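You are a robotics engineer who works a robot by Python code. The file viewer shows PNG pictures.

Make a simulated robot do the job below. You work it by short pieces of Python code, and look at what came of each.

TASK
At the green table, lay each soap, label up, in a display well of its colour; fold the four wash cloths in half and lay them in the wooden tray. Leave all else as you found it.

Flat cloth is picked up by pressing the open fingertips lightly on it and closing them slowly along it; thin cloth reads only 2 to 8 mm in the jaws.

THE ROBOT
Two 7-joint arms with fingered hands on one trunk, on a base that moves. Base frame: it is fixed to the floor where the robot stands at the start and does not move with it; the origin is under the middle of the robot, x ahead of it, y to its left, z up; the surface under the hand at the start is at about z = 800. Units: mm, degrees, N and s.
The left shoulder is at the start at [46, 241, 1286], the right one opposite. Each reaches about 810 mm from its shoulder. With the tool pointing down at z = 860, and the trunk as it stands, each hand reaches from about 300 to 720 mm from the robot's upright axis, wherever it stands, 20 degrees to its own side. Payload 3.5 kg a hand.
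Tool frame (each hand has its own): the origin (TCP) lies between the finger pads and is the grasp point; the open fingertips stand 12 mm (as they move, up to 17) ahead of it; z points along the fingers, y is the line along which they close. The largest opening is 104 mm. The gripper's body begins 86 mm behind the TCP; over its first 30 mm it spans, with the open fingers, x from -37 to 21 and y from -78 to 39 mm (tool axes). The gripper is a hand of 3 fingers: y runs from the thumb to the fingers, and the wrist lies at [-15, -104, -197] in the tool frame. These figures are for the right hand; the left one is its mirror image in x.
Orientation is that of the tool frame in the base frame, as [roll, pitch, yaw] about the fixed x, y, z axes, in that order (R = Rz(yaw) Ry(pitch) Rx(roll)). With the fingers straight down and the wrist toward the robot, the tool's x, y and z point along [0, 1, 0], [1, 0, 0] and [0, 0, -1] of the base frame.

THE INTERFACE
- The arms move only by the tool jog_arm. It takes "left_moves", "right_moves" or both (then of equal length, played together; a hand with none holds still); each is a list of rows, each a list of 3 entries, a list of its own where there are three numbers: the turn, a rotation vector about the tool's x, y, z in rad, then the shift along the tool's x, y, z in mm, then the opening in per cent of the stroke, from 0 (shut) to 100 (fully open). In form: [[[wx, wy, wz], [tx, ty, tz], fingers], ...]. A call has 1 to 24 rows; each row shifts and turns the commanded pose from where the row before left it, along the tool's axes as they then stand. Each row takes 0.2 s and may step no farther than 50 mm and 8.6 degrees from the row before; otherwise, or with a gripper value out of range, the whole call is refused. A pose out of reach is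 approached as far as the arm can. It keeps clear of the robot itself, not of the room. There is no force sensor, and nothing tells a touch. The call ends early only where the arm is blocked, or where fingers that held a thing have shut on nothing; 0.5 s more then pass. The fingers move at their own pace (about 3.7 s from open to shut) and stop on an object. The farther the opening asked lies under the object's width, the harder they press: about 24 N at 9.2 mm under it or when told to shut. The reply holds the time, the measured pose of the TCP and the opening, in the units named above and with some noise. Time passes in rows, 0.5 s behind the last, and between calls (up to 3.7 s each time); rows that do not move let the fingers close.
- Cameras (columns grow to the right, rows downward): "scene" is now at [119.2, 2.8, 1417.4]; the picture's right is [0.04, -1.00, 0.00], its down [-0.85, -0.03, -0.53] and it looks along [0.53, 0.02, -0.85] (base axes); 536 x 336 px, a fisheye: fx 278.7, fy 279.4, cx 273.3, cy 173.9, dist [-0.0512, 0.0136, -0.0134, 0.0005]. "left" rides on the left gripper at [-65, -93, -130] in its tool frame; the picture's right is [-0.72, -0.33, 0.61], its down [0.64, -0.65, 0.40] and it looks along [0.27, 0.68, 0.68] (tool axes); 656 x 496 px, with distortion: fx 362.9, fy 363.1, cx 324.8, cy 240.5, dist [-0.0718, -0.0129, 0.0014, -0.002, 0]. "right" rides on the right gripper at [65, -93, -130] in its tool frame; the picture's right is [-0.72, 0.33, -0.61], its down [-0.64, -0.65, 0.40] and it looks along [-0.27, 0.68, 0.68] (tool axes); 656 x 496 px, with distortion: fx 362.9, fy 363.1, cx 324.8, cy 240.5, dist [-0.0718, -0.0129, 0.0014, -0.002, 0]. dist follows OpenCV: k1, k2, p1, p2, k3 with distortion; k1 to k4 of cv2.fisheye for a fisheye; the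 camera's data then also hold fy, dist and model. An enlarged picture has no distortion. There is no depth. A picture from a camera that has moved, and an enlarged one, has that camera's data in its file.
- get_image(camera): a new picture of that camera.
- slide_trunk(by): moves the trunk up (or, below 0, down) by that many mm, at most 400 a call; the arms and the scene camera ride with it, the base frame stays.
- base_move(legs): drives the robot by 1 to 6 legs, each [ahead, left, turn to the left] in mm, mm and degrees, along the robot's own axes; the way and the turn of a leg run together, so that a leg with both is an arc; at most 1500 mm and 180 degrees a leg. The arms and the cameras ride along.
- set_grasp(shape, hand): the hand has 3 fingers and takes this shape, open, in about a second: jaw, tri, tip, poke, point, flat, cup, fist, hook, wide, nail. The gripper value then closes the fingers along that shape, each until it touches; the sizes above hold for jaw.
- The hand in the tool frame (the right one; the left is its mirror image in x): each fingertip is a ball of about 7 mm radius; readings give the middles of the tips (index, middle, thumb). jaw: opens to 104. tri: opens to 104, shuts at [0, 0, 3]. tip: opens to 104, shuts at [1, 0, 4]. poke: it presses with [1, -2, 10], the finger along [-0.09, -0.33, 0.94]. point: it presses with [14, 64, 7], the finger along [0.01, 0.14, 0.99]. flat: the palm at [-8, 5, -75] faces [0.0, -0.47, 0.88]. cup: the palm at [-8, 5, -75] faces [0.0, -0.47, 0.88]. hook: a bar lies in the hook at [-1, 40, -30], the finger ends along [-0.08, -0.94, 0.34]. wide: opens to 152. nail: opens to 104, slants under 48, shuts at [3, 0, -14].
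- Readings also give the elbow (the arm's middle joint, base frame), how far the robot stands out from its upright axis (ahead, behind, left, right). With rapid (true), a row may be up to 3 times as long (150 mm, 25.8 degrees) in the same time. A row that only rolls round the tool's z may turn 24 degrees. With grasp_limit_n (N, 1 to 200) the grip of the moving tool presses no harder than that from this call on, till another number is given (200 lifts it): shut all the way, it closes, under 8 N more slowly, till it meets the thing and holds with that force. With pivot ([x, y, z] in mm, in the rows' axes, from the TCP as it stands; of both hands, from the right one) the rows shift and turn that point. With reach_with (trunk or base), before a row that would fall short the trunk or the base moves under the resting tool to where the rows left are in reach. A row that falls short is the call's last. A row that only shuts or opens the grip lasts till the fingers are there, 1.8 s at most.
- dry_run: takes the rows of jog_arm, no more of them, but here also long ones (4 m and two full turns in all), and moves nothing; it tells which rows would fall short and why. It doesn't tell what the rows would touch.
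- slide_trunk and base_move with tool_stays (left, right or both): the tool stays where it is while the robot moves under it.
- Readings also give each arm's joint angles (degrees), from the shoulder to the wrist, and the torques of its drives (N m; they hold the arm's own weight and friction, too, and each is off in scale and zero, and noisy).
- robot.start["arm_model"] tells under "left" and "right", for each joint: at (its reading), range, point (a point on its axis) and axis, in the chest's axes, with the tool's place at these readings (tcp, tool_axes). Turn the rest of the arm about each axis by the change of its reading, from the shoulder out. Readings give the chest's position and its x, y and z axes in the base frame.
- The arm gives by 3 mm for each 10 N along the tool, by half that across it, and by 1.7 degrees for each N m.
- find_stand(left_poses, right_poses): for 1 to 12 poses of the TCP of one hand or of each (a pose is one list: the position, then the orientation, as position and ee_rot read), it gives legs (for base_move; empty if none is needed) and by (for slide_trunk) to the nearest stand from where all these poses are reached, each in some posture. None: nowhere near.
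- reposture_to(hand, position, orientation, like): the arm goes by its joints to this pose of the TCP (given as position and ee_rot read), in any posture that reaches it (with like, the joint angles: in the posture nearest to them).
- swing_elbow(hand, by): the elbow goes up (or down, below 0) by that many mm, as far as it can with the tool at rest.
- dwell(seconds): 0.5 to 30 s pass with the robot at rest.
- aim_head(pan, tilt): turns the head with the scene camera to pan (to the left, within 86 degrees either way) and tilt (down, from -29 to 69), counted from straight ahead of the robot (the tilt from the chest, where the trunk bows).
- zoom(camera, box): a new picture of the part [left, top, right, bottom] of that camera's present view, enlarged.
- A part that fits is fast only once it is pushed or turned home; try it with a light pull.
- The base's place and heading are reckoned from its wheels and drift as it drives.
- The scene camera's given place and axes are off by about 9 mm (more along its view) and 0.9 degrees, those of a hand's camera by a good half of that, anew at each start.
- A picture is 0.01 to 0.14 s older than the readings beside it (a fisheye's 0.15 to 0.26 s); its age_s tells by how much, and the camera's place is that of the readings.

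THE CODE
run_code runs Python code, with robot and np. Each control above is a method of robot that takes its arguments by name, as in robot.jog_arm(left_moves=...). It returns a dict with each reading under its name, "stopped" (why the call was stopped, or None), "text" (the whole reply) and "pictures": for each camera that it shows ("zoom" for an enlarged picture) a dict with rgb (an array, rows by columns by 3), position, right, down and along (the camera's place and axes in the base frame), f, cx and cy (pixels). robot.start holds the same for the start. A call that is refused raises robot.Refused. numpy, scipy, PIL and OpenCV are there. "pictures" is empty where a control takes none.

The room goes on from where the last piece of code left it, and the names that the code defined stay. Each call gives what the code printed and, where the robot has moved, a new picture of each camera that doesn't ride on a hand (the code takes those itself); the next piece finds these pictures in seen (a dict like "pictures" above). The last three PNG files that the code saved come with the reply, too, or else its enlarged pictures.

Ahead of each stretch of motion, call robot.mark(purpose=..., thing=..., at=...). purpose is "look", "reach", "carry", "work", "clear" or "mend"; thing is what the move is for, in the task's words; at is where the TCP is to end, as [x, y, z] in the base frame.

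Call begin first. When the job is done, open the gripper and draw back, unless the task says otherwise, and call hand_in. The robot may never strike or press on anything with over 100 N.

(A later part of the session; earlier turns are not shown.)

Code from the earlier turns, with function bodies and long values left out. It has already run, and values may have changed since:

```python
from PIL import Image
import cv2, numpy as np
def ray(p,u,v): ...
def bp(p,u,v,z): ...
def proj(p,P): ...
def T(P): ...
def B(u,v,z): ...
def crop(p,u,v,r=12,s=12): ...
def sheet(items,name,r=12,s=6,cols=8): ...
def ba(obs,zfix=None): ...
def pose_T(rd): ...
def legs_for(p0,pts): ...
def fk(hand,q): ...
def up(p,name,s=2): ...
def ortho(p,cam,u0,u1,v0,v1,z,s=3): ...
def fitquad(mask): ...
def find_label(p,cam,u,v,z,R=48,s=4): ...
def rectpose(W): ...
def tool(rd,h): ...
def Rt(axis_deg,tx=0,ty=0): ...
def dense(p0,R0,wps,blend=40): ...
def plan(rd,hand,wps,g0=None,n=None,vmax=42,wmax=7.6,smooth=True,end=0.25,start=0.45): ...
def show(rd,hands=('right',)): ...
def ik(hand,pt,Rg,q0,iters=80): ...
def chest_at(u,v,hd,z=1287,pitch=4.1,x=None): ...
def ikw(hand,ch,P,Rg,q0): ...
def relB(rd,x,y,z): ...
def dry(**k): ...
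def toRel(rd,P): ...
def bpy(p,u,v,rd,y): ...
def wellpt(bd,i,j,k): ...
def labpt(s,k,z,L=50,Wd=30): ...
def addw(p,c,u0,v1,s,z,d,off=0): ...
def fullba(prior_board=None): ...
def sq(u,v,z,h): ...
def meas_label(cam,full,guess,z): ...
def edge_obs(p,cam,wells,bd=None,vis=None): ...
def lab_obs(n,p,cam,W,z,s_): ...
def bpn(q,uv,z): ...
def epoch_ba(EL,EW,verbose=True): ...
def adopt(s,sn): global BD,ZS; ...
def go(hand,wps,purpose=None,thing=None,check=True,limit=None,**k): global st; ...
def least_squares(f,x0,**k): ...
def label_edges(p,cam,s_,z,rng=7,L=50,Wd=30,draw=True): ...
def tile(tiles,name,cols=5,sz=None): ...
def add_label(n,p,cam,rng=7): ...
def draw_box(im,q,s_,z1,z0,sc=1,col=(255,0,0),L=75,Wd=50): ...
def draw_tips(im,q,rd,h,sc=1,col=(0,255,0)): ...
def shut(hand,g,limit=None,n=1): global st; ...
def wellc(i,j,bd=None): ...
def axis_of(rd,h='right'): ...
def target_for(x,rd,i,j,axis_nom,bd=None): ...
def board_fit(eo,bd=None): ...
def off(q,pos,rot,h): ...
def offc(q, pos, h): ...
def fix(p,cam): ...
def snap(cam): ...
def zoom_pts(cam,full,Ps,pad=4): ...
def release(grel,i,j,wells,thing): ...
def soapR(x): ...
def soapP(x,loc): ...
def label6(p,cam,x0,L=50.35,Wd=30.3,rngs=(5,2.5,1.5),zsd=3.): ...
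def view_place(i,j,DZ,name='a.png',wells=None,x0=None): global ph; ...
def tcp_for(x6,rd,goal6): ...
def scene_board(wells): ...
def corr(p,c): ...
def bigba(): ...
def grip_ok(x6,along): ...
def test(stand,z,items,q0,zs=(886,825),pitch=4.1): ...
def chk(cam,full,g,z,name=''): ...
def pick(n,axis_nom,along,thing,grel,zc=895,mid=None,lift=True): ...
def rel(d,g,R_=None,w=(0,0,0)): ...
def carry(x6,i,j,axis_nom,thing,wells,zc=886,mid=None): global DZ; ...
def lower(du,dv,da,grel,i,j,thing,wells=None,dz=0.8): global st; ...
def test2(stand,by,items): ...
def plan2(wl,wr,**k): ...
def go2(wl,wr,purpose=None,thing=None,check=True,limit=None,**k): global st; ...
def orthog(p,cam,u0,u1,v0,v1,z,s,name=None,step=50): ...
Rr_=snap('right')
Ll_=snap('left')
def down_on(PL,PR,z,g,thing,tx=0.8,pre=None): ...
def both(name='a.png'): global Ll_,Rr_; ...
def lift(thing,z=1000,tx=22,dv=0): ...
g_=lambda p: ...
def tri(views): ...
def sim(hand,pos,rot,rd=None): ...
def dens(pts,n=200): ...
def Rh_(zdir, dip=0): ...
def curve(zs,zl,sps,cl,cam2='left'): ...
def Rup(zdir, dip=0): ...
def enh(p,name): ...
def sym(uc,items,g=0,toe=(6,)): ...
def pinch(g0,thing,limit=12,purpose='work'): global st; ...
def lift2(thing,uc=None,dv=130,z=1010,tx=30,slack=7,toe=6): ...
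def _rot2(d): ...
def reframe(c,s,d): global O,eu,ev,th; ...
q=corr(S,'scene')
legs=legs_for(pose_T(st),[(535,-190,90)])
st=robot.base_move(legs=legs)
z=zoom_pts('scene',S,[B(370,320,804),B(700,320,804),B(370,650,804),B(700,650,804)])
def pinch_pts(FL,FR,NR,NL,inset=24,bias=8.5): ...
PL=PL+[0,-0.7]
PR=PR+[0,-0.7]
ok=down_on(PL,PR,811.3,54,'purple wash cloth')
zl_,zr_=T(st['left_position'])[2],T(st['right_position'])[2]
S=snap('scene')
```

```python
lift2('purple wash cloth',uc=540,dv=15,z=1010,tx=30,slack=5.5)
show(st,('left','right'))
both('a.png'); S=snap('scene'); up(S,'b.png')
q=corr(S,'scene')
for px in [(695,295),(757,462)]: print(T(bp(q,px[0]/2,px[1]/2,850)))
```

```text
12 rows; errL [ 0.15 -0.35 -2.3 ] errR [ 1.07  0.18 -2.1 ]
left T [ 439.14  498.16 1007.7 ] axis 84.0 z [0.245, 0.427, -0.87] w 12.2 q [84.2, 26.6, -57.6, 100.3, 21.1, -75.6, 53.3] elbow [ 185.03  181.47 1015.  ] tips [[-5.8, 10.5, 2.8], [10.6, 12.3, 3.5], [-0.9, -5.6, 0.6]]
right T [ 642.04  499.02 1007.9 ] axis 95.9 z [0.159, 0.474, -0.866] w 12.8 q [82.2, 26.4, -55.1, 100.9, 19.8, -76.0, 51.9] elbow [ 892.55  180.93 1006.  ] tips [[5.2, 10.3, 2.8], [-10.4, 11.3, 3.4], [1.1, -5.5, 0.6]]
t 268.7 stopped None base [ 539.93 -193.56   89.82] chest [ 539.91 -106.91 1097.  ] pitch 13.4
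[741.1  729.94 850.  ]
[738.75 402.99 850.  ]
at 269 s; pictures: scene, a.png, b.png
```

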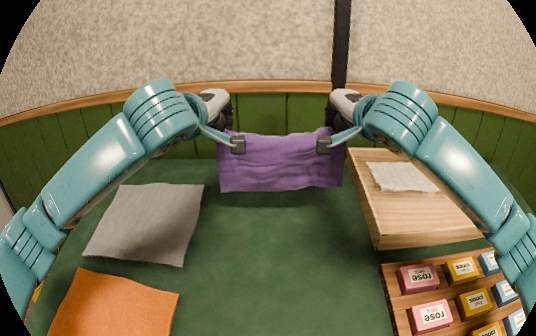

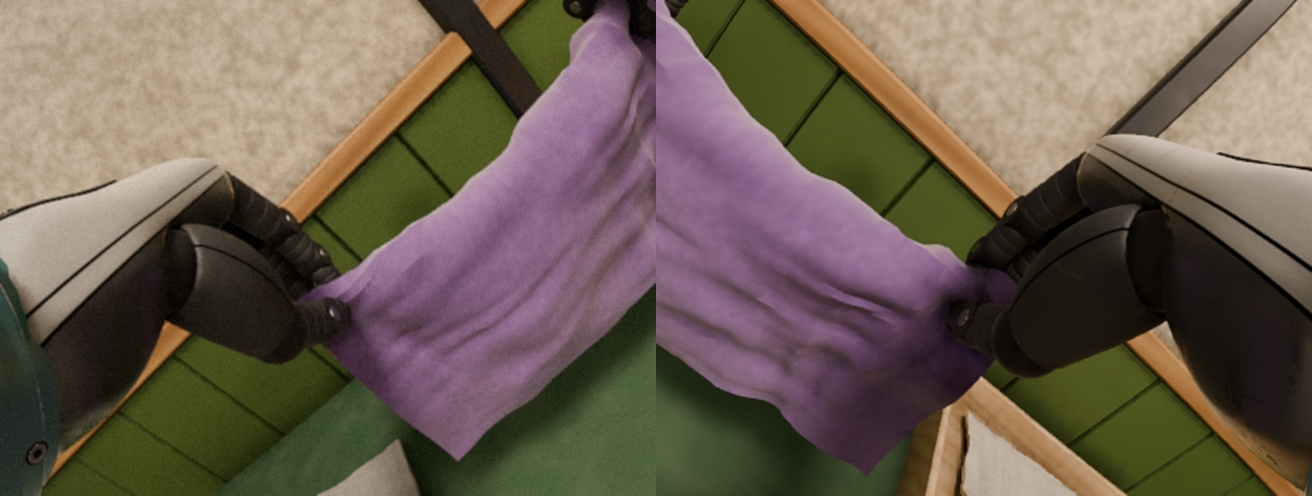

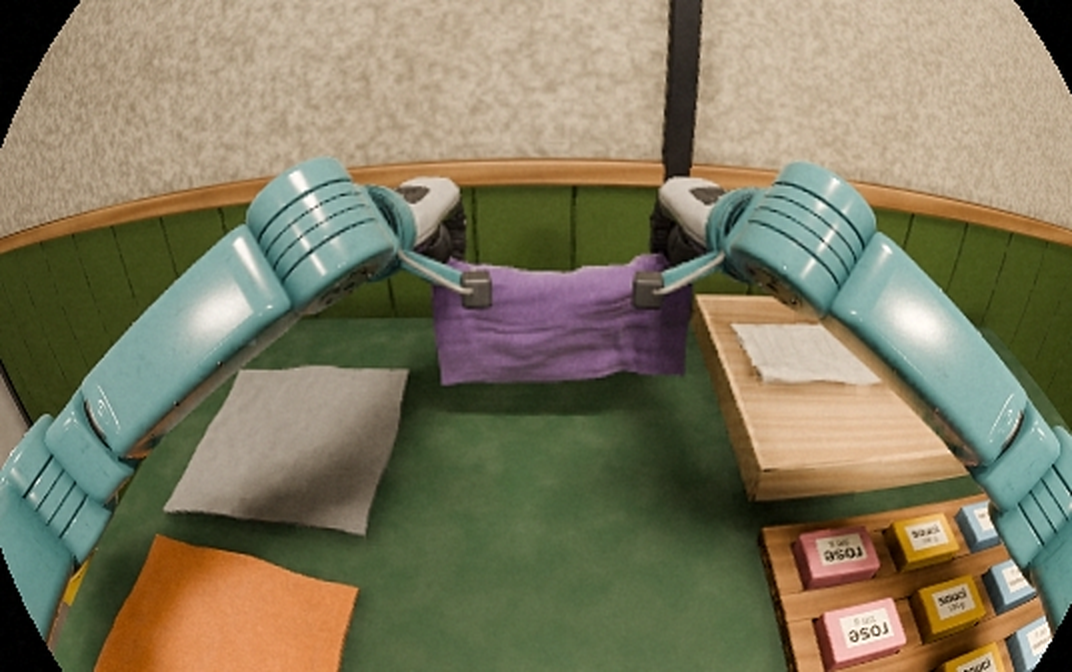

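```python
legs=legs_for(pose_T(st),[(922,-189,90)]); print(legs)
robot.mark(purpose='carry',thing='purple wash cloth to the wooden tray',at=B(1024,503,1008).tolist())
st=robot.base_move(legs=legs)
show(st,('left','right'))
both('a.png'); S=snap('scene'); up(S,'b.png'); im=orthog(S,'scene',650,1200,250,800,850,1.6,'c.png')
```

```text
[[5.2, -382.1, 0.18]]
left T [ 820.73  504.81 1007.5 ] axis 84.4 z [0.242, 0.429, -0.87] w 12.2 q [84.2, 26.6, -57.6, 100.3, 21.1, -75.6, 53.3] elbow [ 568.3   186.36 1015.  ] tips [[-5.8, 10.5, 2.8], [10.6, 12.3, 3.5], [-0.9, -5.6, 0.6]]
right T [1023.26  506.71 1008.1 ] axis 96.3 z [0.154, 0.476, -0.866] w 12.8 q [82.2, 26.4, -55.0, 101.0, 19.8, -76.1, 51.9] elbow [1275.58  191.2  1007.  ] tips [[5.2, 10.3, 2.8], [-10.4, 11.3, 3.4], [1.1, -5.5, 0.6]]
t 271.9 stopped None base [ 923.3  -182.36   90.42] chest [ 926.    -99.53 1097.  ] pitch 13.4
at 272 s; pictures: scene, a.png, b.png, c.png
```

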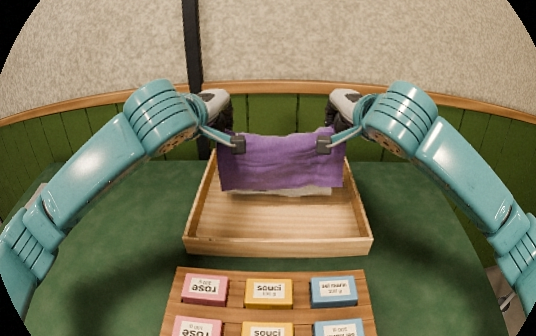

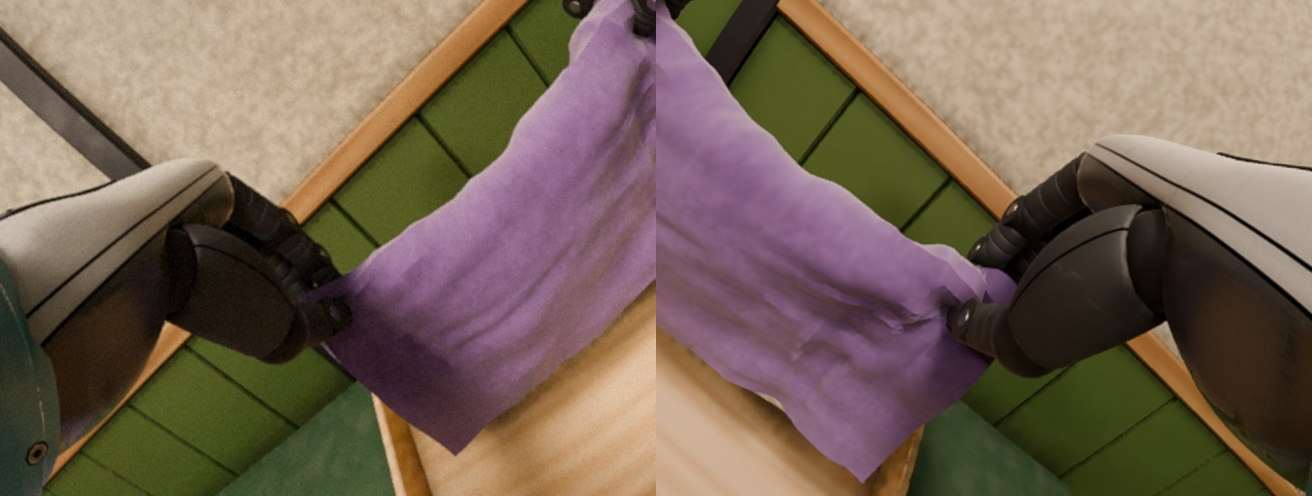

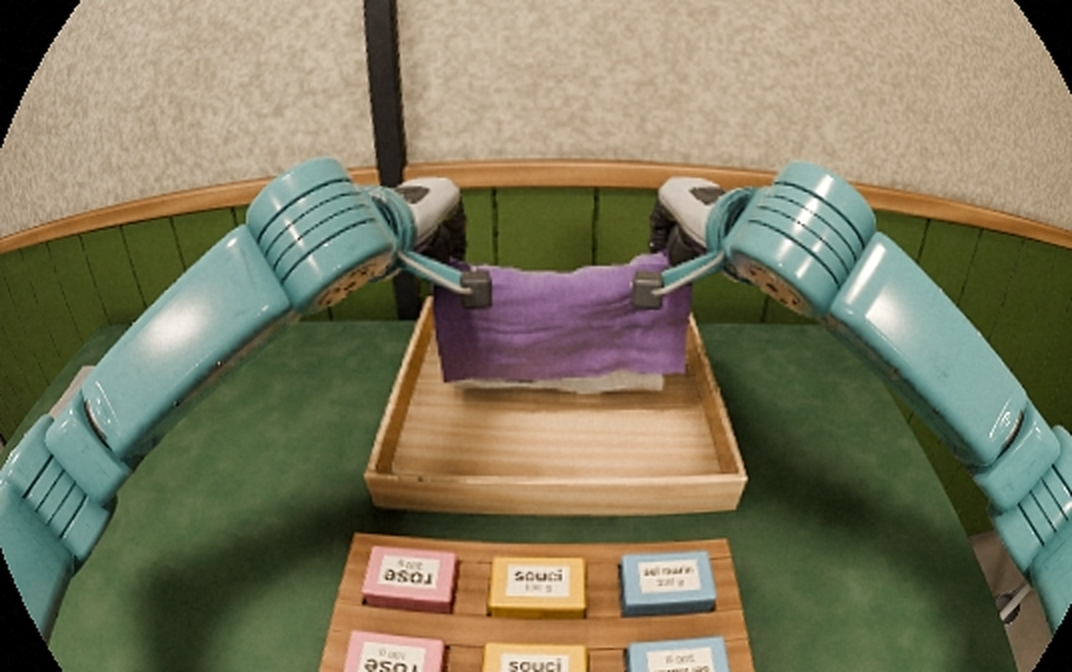

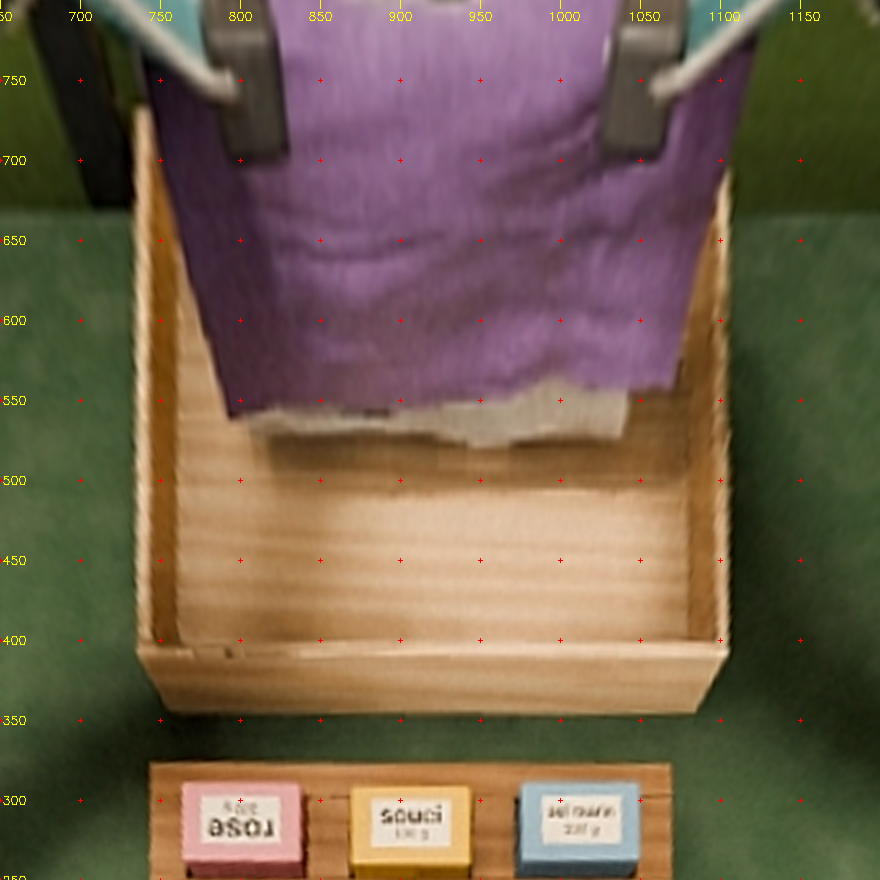

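```python
items=[(600,998,38,102,6,0,30),(683,961,44,102,6,0,22),(672,929,44,102.5,6,0,14),(635,888,42,102.5,5,0,18),(604,860,38,103,4,0,16),(587,850,35,103,3,0,12)]
wl,wr=sym(920,items)
go2(wl,wr,'carry','purple wash cloth into the wooden tray')
show(st,('left','right'))
both('a.png'); S=snap('scene')
z=zoom_pts('scene',S,[B(740,480,850),B(1100,480,850),B(740,730,850),B(1100,730,850)]); im=orthog(z,'scene',730,1110,480,760,828,2.6,'c.png')
```

```text
19 rows; errL [ 0.02  0.02 -0.1 ] errR [-0.15 -0.61  0.1 ]
left T [817.01 587.03 849.9 ] axis 87.0 z [0.27, 0.51, -0.817] w 11.8 q [67.9, 16.3, -56.3, 71.8, -5.5, -45.7, 60.3] elbow [620.85 167.39 934.  ] tips [[-5.8, 10.5, 2.8], [10.6, 12.3, 3.5], [-0.9, -5.6, 0.6]]
right T [1023.11  586.38  850.1 ] axis 92.9 z [0.211, 0.536, -0.817] w 11.8 q [66.8, 15.8, -54.8, 72.8, -7.1, -47.7, 60.0] elbow [1223.34  170.78  929.  ] tips [[5.2, 10.3, 2.8], [-10.4, 11.3, 3.4], [0.9, -5.3, -0.1]]
t 277.0 stopped None base [ 923.74 -182.38   90.42] chest [ 926.04  -99.63 1097.1 ] pitch 13.4
at 277 s; pictures: scene, a.png, c.png
```

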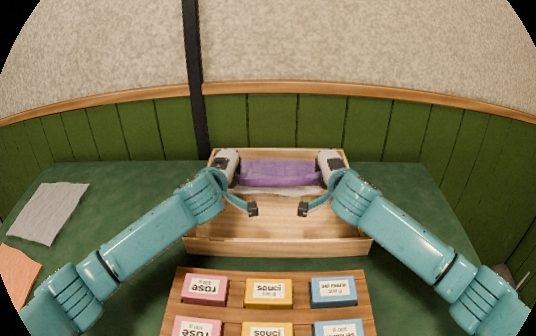

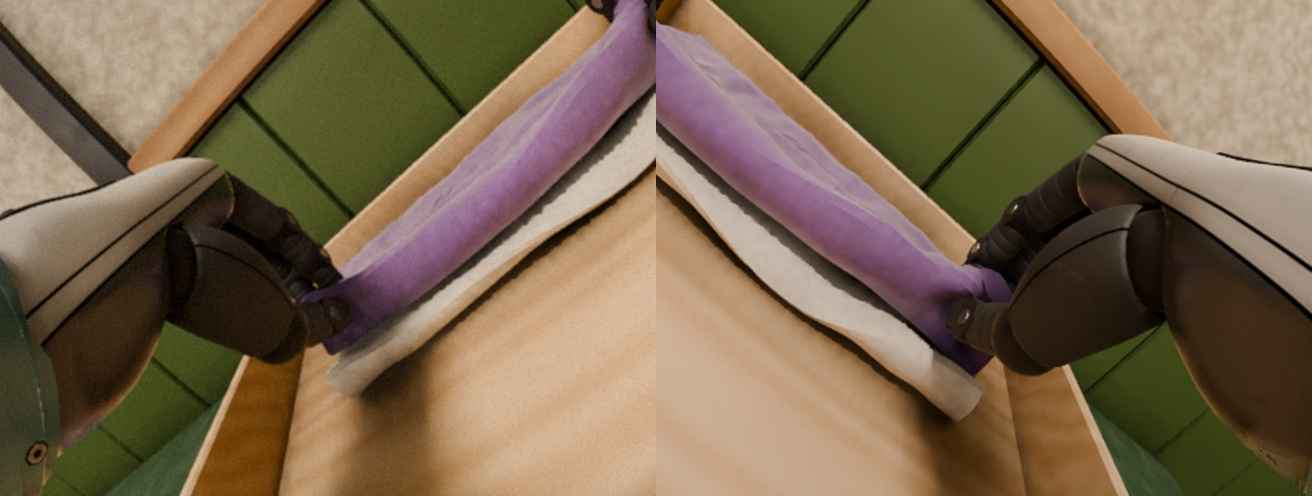

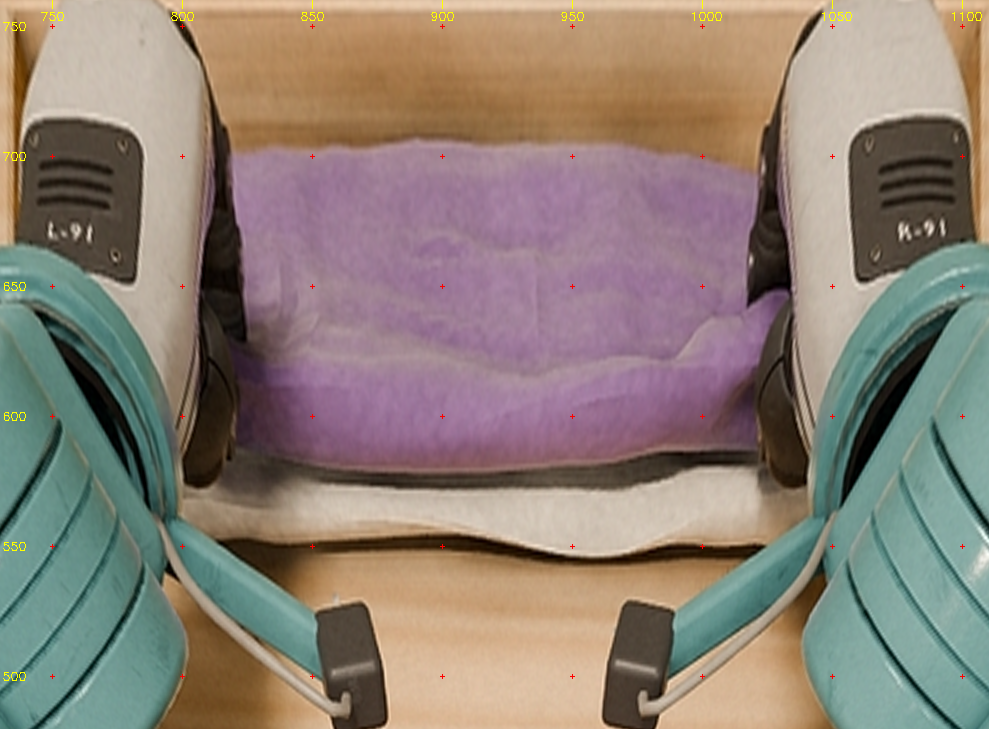

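```python
items=[(577,850,36,103,3,0,7),(574,855,34,103,3,36,2.2),(546,854,24,103,3,42,13),(516,860,14,104,3,48,16),(490,902,6,106,2,54,26),(483,935,0.8,107,1,54,24)]
wl,wr=sym(920,items)
a,b=plan2(wl,wr,start=1); print(np.array([T(p) for p in b[1]]).round().tolist(),[r[2] for r in b[0]])
go2(wl,wr,'clear','purple wash cloth',start=1)
show(st,('left','right'))
both('a.png'); S=snap('scene')
z=zoom_pts('scene',S,[B(740,480,850),B(1100,480,850),B(740,730,850),B(1100,730,850)]); Image.fromarray(z['rgb']).save('b.png'); im=orthog(z,'scene',730,1110,480,760,828,2.6,'c.png')
```

```text
[[1023.0, 579.0, 850.0], [1023.0, 576.0, 851.0], [1023.0, 575.0, 853.0], [1023.0, 574.0, 855.0], [1023.0, 567.0, 855.0], [1023.0, 552.0, 854.0], [1023.0, 538.0, 855.0], [1024.0, 522.0, 858.0], [1025.0, 507.0, 868.0], [1026.0, 494.0, 892.0], [1026.0, 486.0, 915.0], [1027.0, 484.0, 929.0], [1027.0, 483.0, 935.0]] [0.0, 36.0, 36.0, 36.0, 42.0, 42.0, 48.0, 48.0, 54.0, 54.0, 54.0, 54.0, 54.0]
13 rows; errL [ 1.06 -0.44  0.1 ] errR [0.8  0.94 0.9 ]
left T [814.14 483.04 935.1 ] axis 89.2 z [0.002, 0.009, -1.0] w 55.0 q [83.7, 16.7, -50.7, 82.2, 35.5, -92.2, 43.1] elbow [ 616.72  200.66 1011.  ] tips [[-5.9, 34.5, 3.7], [10.8, 35.0, 4.0], [0.6, -36.6, 2.6]]
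right T [1027.34  484.18  935.9 ] axis 91.1 z [0.001, 0.007, -1.0] w 54.1 q [83.1, 16.3, -49.4, 82.6, 34.4, -93.3, 43.1] elbow [1226.92  206.45 1008.  ] tips [[5.9, 35.0, 5.1], [-10.7, 35.0, 4.1], [-0.4, -35.5, 3.2]]
t 280.2 stopped None base [ 923.74 -182.38   90.42] chest [ 926.08  -99.72 1097.5 ] pitch 13.3
at 280 s; pictures: scene, a.png, b.png, c.png
```

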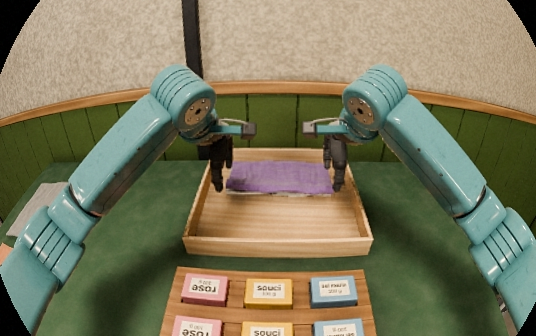

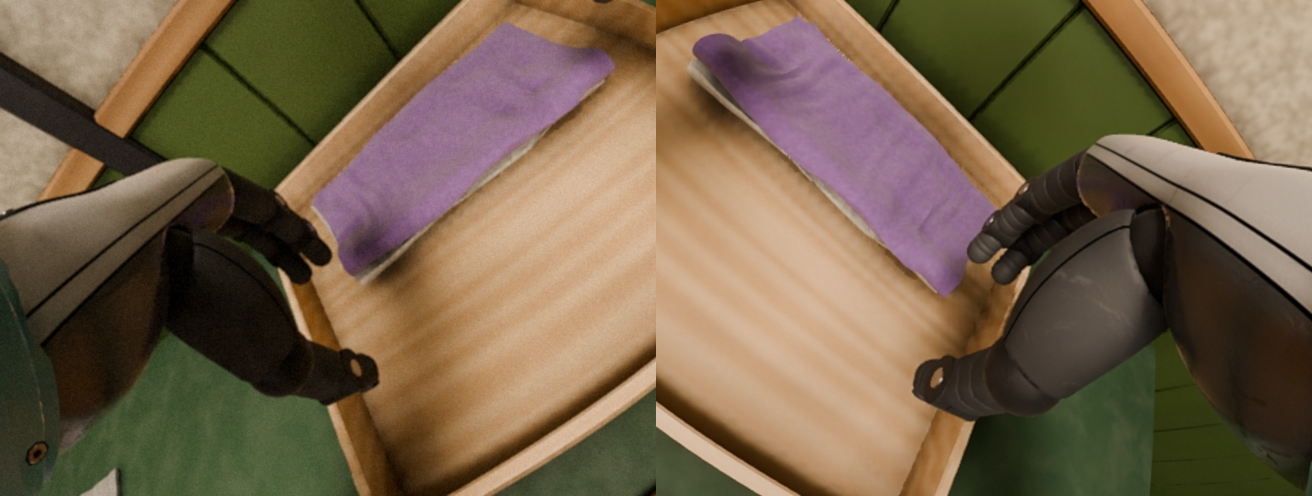

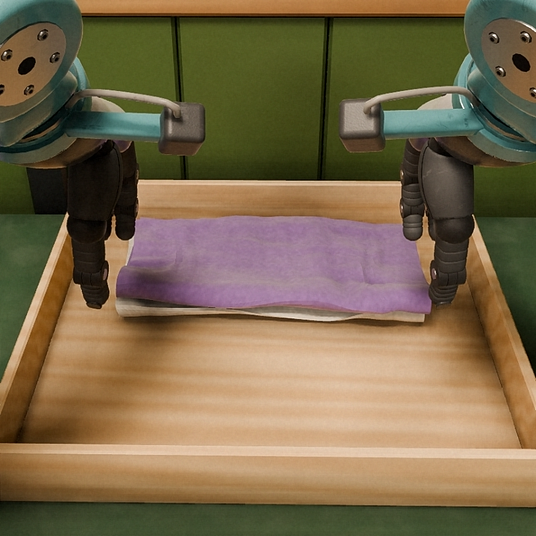

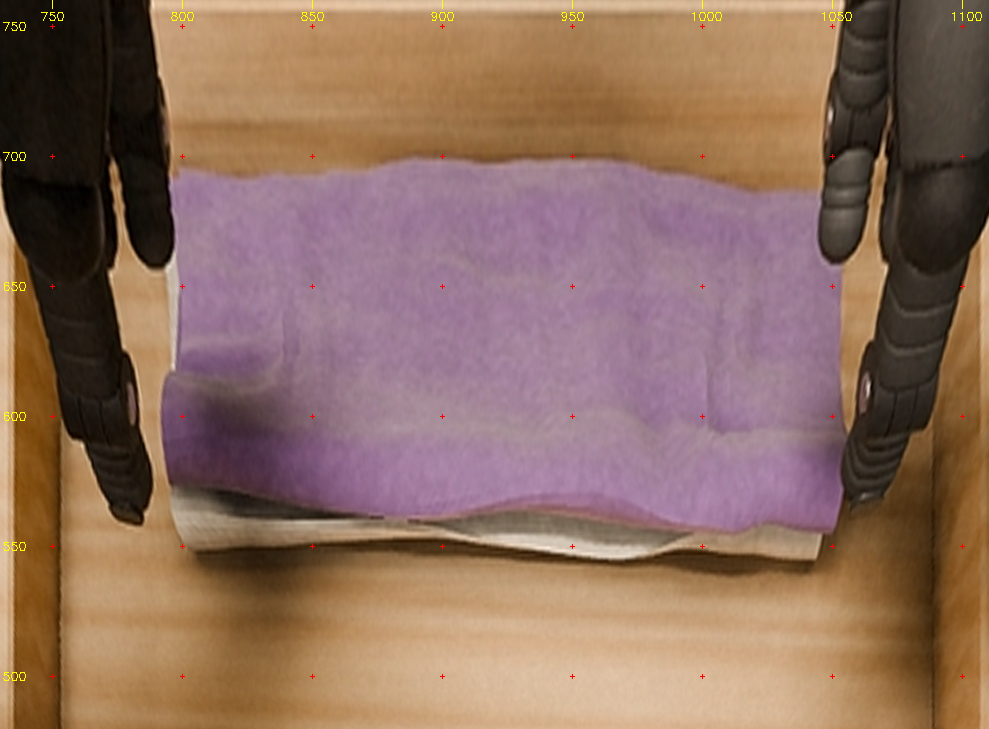

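```python
zl=zoom_pts('left',Ll_,[B(780,560,810),B(780,720,840),B(860,560,810),B(860,720,840)])
zr=zoom_pts('right',Rr_,[B(780,550,810),B(780,720,840),B(860,550,810),B(860,720,840)])
Image.fromarray(np.hstack([zl['rgb'],zr['rgb']])).save('a.png')
zl2=zoom_pts('left',Ll_,[B(980,550,810),B(980,720,840),B(1070,550,810),B(1070,720,840)])
zr2=zoom_pts('right',Rr_,[B(980,550,810),B(980,720,840),B(1070,550,810),B(1070,720,840)])
Image.fromarray(np.hstack([zl2['rgb'],zr2['rgb']])).save('b.png')
print(tri([(Ll_,'left',312,203),(Rr_,'right',801-656,16)]),tri([(Ll_,'left',341,243),(Rr_,'right',727-656,35)]))
```

```text
(array([793.45, 688.92, 828.82]), [1.0, 1.0]) (array([809.61, 584.15, 856.64]), [0.9, 0.9])
at 280 s; pictures: a.png, b.png
```

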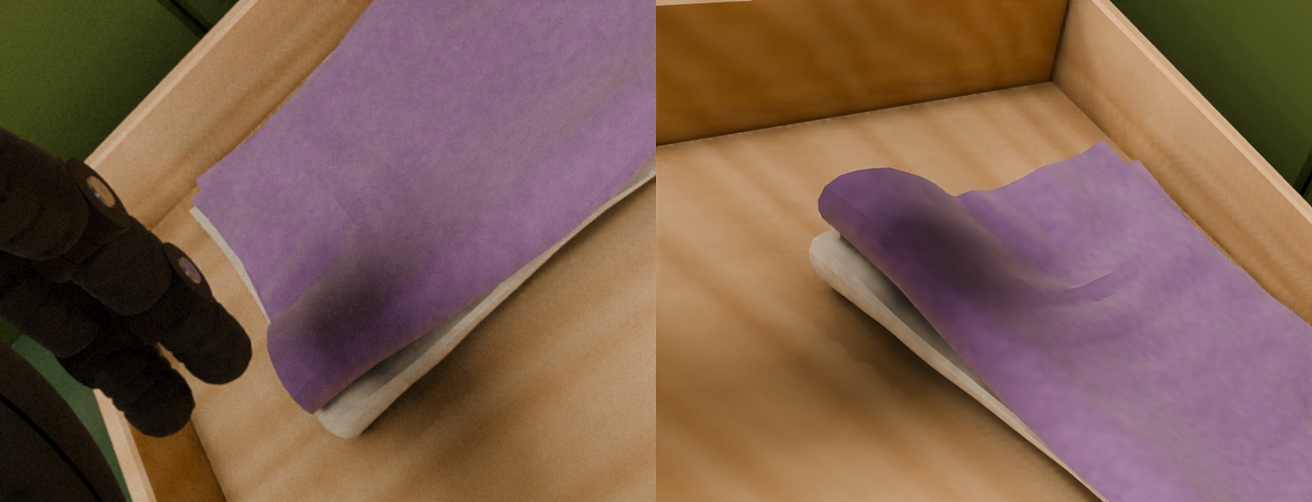

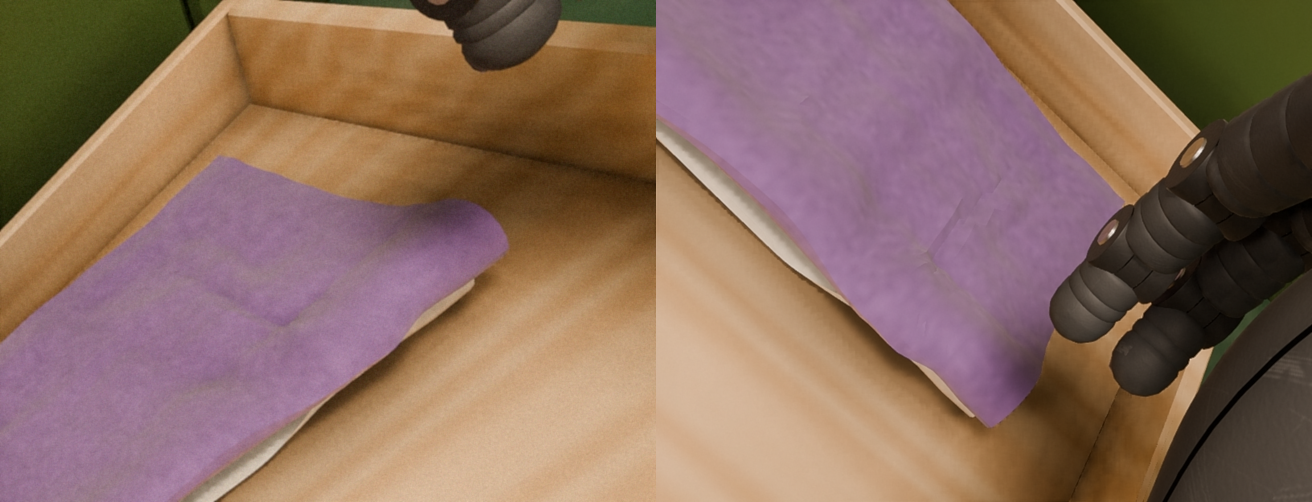

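```python
legs=legs_for(pose_T(st),[(232,-196,90)]); print(legs)
robot.mark(purpose='reach',thing='grey wash cloth',at=B(335,470,935).tolist())
st=robot.base_move(legs=legs)
show(st,('left','right'))
both('a.png'); S=snap('scene'); up(S,'b.png')
z=zoom_pts('scene',S,[B(50,320,804),B(380,320,804),B(50,650,804),B(380,650,804)]); im=orthog(z,'scene',40,410,300,670,804,2.5,'c.png')
```

```text
[[-11.1, 691.8, -0.42]]
left T [138.64 473.3  934.8 ] axis 89.0 z [0.003, 0.01, -1.0] w 55.0 q [83.7, 16.7, -50.7, 82.3, 35.5, -92.1, 43.1] elbow [ -59.35  192.42 1011.  ] tips [[-5.9, 34.5, 3.7], [10.8, 35.0, 4.0], [0.6, -36.6, 2.6]]
right T [351.89 473.37 935.9 ] axis 90.8 z [0.001, 0.007, -1.0] w 54.1 q [83.0, 16.3, -49.4, 82.6, 34.4, -93.2, 43.1] elbow [ 550.26  194.65 1008.  ] tips [[5.9, 35.0, 5.1], [-10.7, 35.0, 4.1], [-0.4, -35.5, 3.2]]
t 284.2 stopped None base [ 252.11 -191.46   89.92] chest [ 247.91 -110.12 1097.5 ] pitch 13.3
at 284 s; pictures: scene, a.png, b.png, c.png
```

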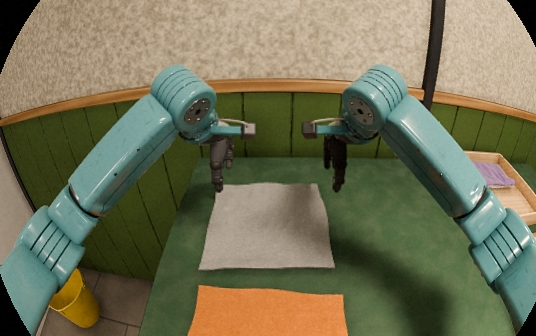

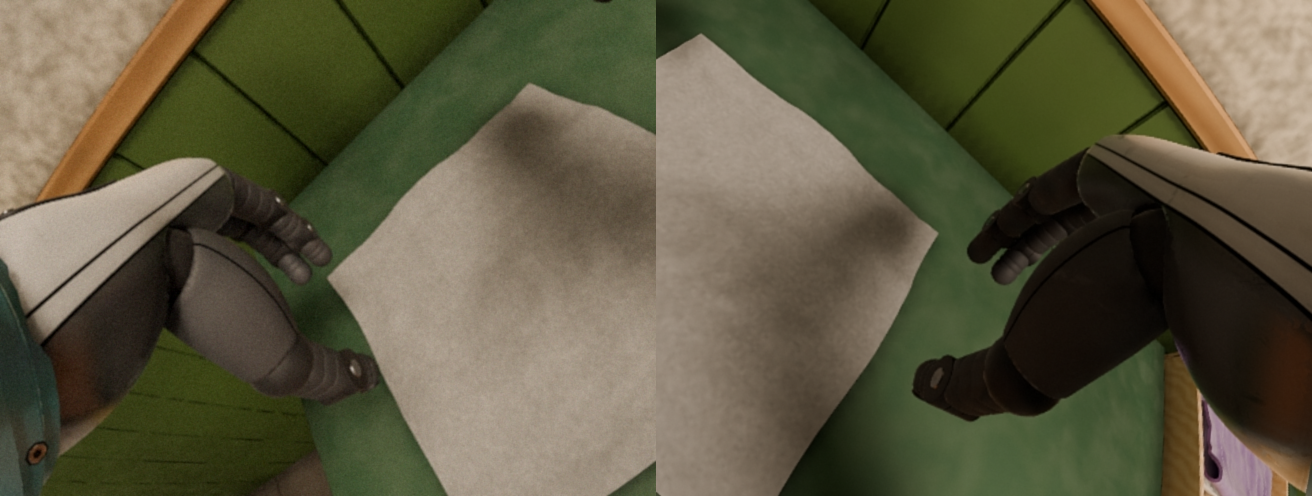

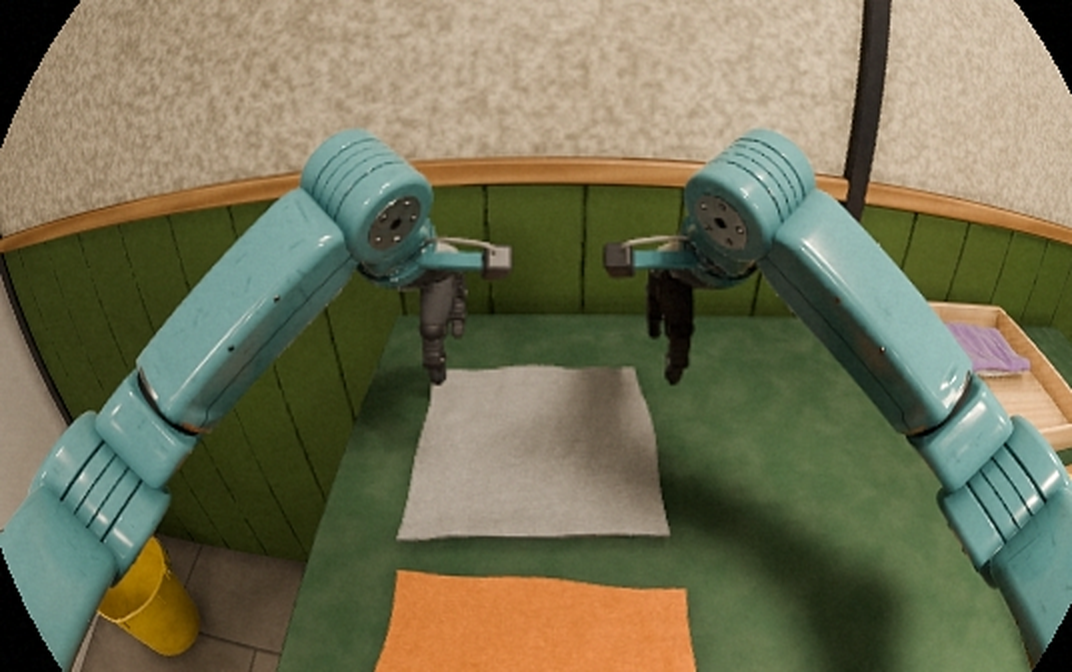

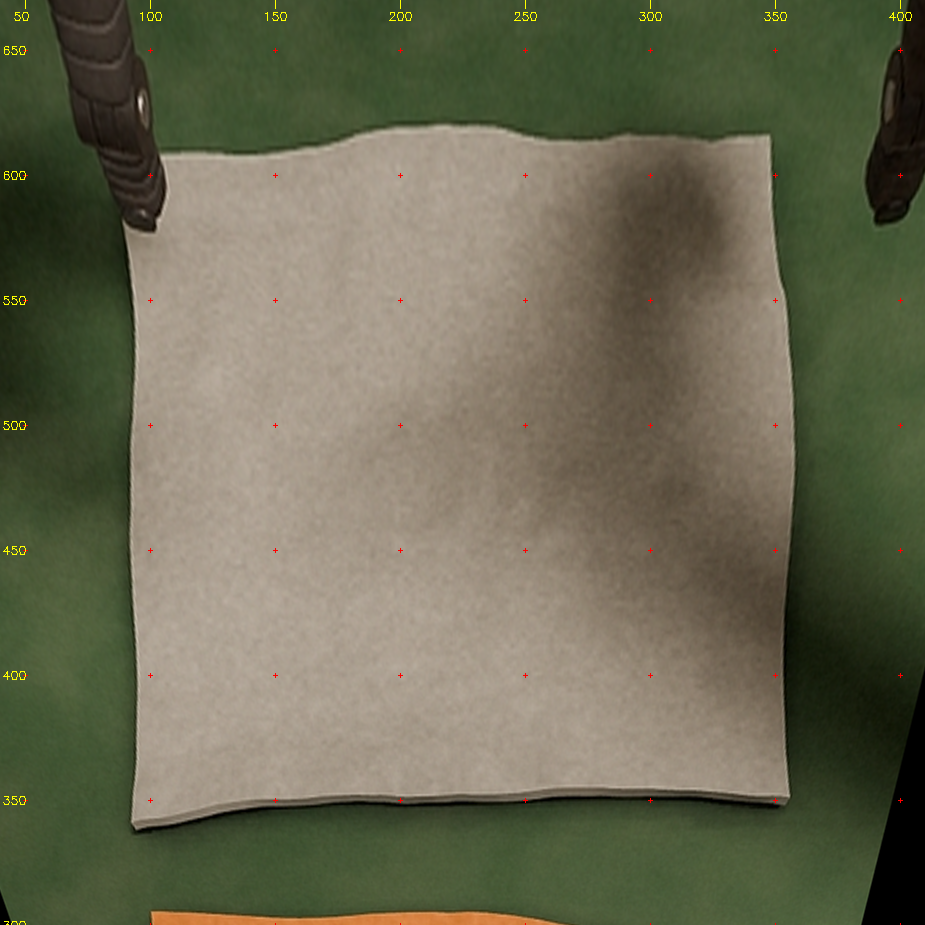

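```python
print(T(bp(corr(Ll_,'left'),328,277,804.5)),T(bp(corr(Rr_,'right'),701-656,33,804.5)),T(bp(corr(Ll_,'left'),529,83,804.5)),T(bp(corr(Rr_,'right'),938-656,233,804.5)))
PL,PR=pinch_pts((86,607),(348,615),(355,351),(93,341),inset=24,bias=7.5); PL=PL+[1,0]; PR=PR+[2,0]; print(PL,PR,np.linalg.norm(PR-PL))
ok=down_on(PL,PR,811.3,54,'grey wash cloth')
show(st,('left','right'))
zl_,zr_=T(st['left_position'])[2],T(st['right_position'])[2]
if ok and min(zl_,zr_)>813.2: pinch(54,'grey wash cloth')
both('a.png'); S=snap('scene'); im=orthog(S,'scene',40,410,300,670,804,2.2,'c.png')
```

```text
[ 86.65 602.78 804.5 ] [ 83.66 604.06 804.5 ] [348.7  614.08 804.5 ] [348.04 613.19 804.5 ]
[114.23 482.32] [329.26 489.67] 215.15394783841518
8 rows; errL [-0.4  0.5  3.3] errR [-0.14 -0.    3.1 ]
left T [113.66 482.6  814.6 ] axis 91.8 z [0.005, 0.017, -1.0] w 56.3 q [71.1, 19.3, -53.2, 79.1, 27.2, -78.4, 45.4] elbow [-72.52 163.37 952.  ] tips [[-5.9, 34.5, 3.7], [10.8, 35.0, 4.0], [0.6, -36.6, 2.6]]
right T [329.13 489.61 814.4 ] axis 91.8 z [0.004, 0.014, -1.0] w 55.0 q [72.8, 12.5, -54.0, 73.0, 26.0, -77.1, 43.8] elbow [529.48 177.52 956.  ] tips [[5.9, 35.0, 5.1], [-10.7, 35.0, 4.1], [-0.4, -35.5, 3.2]]
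t 286.1 stopped None base [ 251.89 -191.45   89.92] chest [ 247.69 -111.09 1097.8 ] pitch 13.3
left T [114.26 483.21 813.7 ] axis 91.8 z [0.009, 0.021, -1.0] w 11.5 q [71.0, 19.3, -53.2, 79.3, 27.0, -78.2, 45.6] elbow [-72.52 163.37 951.  ] tips [[-5.7, 10.9, 2.8], [11.1, 12.0, 2.9], [-0.7, -7.8, 1.4]]
right T [328.88 489.94 813.2 ] axis 91.8 z [0.004, 0.014, -1.0] w 12.5 q [72.8, 12.5, -54.0, 73.1, 26.0, -77.1, 43.8] elbow [529.48 177.52 955.  ] tips [[5.4, 9.7, 1.8], [-10.9, 12.4, 3.0], [0.4, -7.8, 1.3]]
t 289.6 stopped None base [ 251.89 -191.45   89.92] chest [ 247.72 -110.42 1097.6 ] pitch 13.3
at 290 s; pictures: scene, a.png, c.png
```

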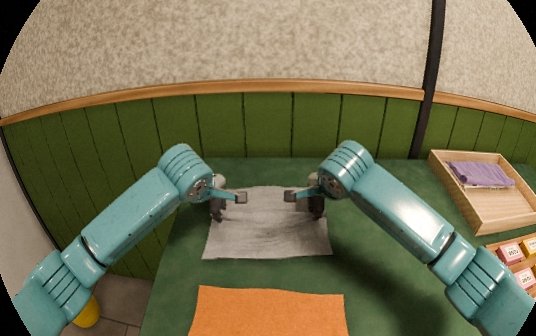

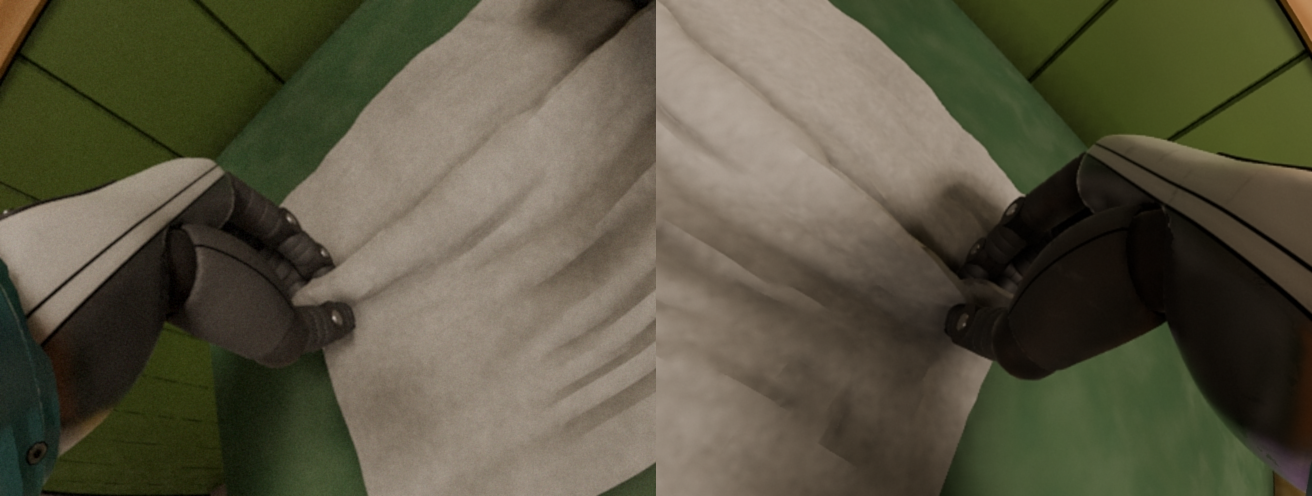

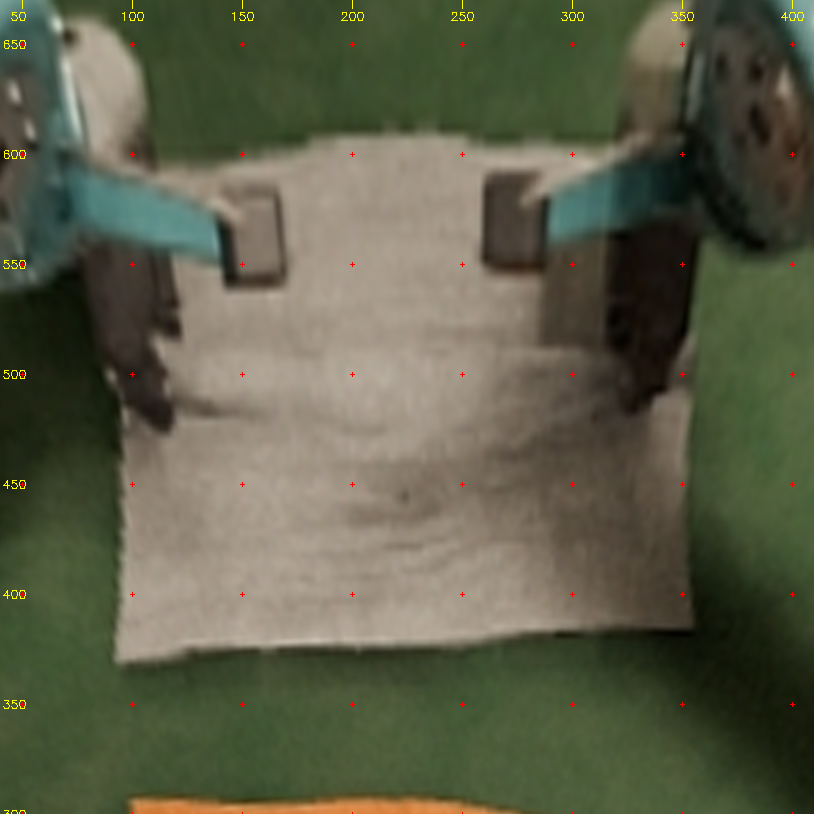

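```python
lift2('grey wash cloth',uc=247,dv=10,z=1010,tx=30,slack=5.5)
show(st,('left','right'))
both('a.png'); S=snap('scene'); up(S,'b.png')
```

```text
12 rows; errL [ 0.66  0.5  -2.3 ] errR [ 0.16 -0.18 -1.8 ]
left T [ 145.53  497.3  1007.7 ] axis 84.5 z [0.25, 0.422, -0.871] w 10.2 q [78.9, 23.0, -50.0, 99.6, 17.8, -77.1, 47.4] elbow [-92.22 175.3  992.  ] tips [[-6.1, 9.7, 3.3], [11.2, 9.0, 2.5], [-2.0, -7.1, 0.4]]
right T [ 349.08  496.47 1008.2 ] axis 96.2 z [0.155, 0.477, -0.865] w 8.6 q [78.4, 24.1, -49.7, 100.9, 17.6, -77.0, 47.4] elbow [590.31 176.59 990.  ] tips [[6.3, 10.6, 3.8], [-11.3, 9.7, 3.4], [0.2, -6.6, 1.5]]
t 292.5 stopped None base [ 251.89 -191.45   89.92] chest [ 247.73 -110.2  1098.1 ] pitch 13.3
at 293 s; pictures: scene, a.png, b.png
```

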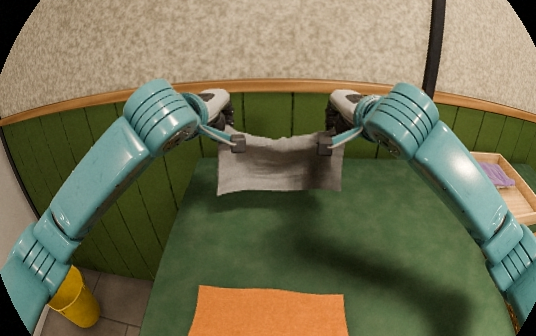

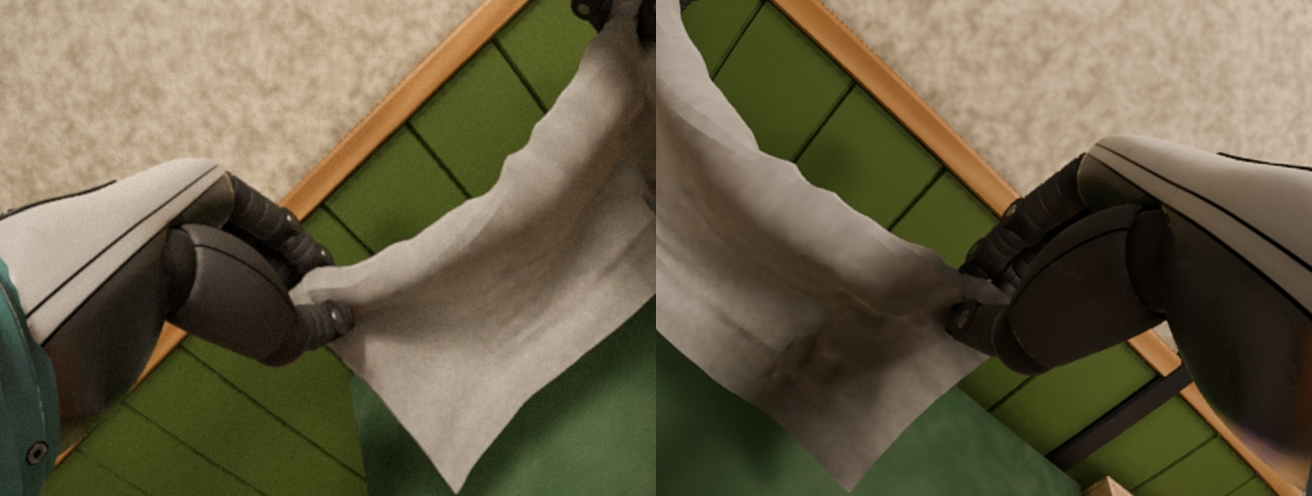

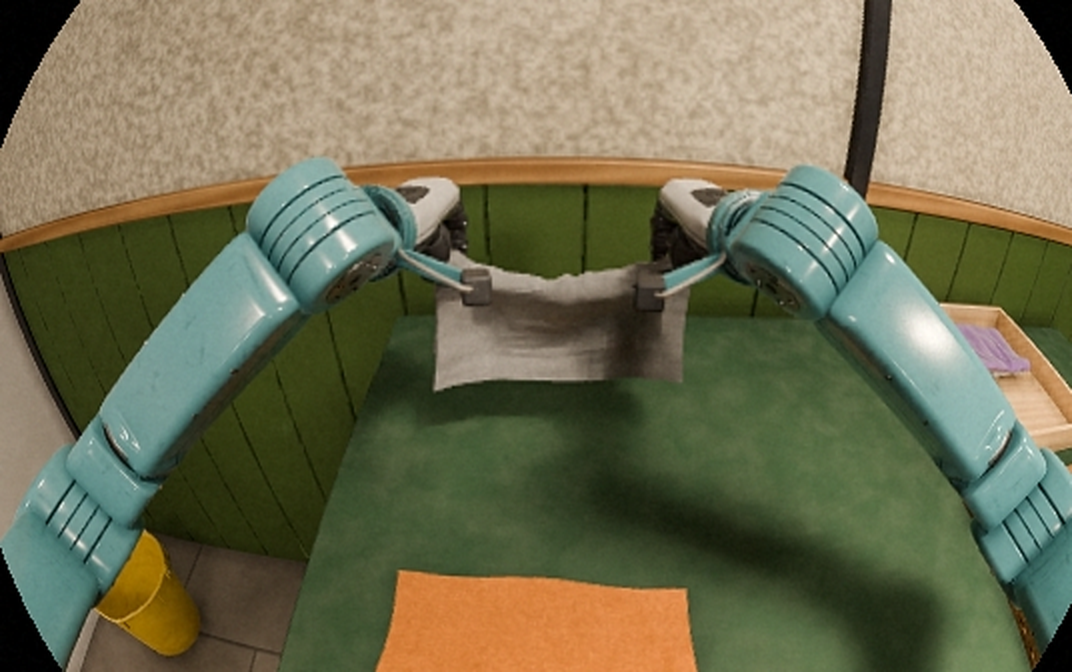

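```python
legs=legs_for(pose_T(st),[(924,-200,90)]); print(legs)
robot.mark(purpose='carry',thing='grey wash cloth to the wooden tray',at=B(1024,488,1008).tolist())
st=robot.base_move(legs=legs)
show(st,('left','right'))
both('a.png'); S=snap('scene'); up(S,'b.png'); im=orthog(S,'scene',650,1200,250,800,850,1.6,'c.png')
```

```text
[[-8.1, -672.1, 0.08]]
left T [ 804.98  493.05 1007.4 ] axis 84.6 z [0.249, 0.423, -0.871] w 10.2 q [78.9, 23.0, -50.0, 99.6, 17.9, -77.1, 47.4] elbow [567.72 170.72 992.  ] tips [[-6.1, 9.7, 3.3], [11.2, 9.0, 2.5], [-2.0, -7.1, 0.4]]
right T [1008.39  492.05 1008.  ] axis 96.4 z [0.158, 0.478, -0.864] w 8.6 q [78.3, 24.1, -49.8, 101.0, 17.3, -77.0, 47.5] elbow [1248.92  172.5   990.  ] tips [[6.3, 10.6, 3.8], [-11.3, 9.7, 3.4], [0.2, -6.6, 1.5]]
t 296.9 stopped None base [ 911.65 -199.51   90.32] chest [ 907.94 -114.43 1098.1 ] pitch 13.3
at 297 s; pictures: scene, a.png, b.png, c.png
```

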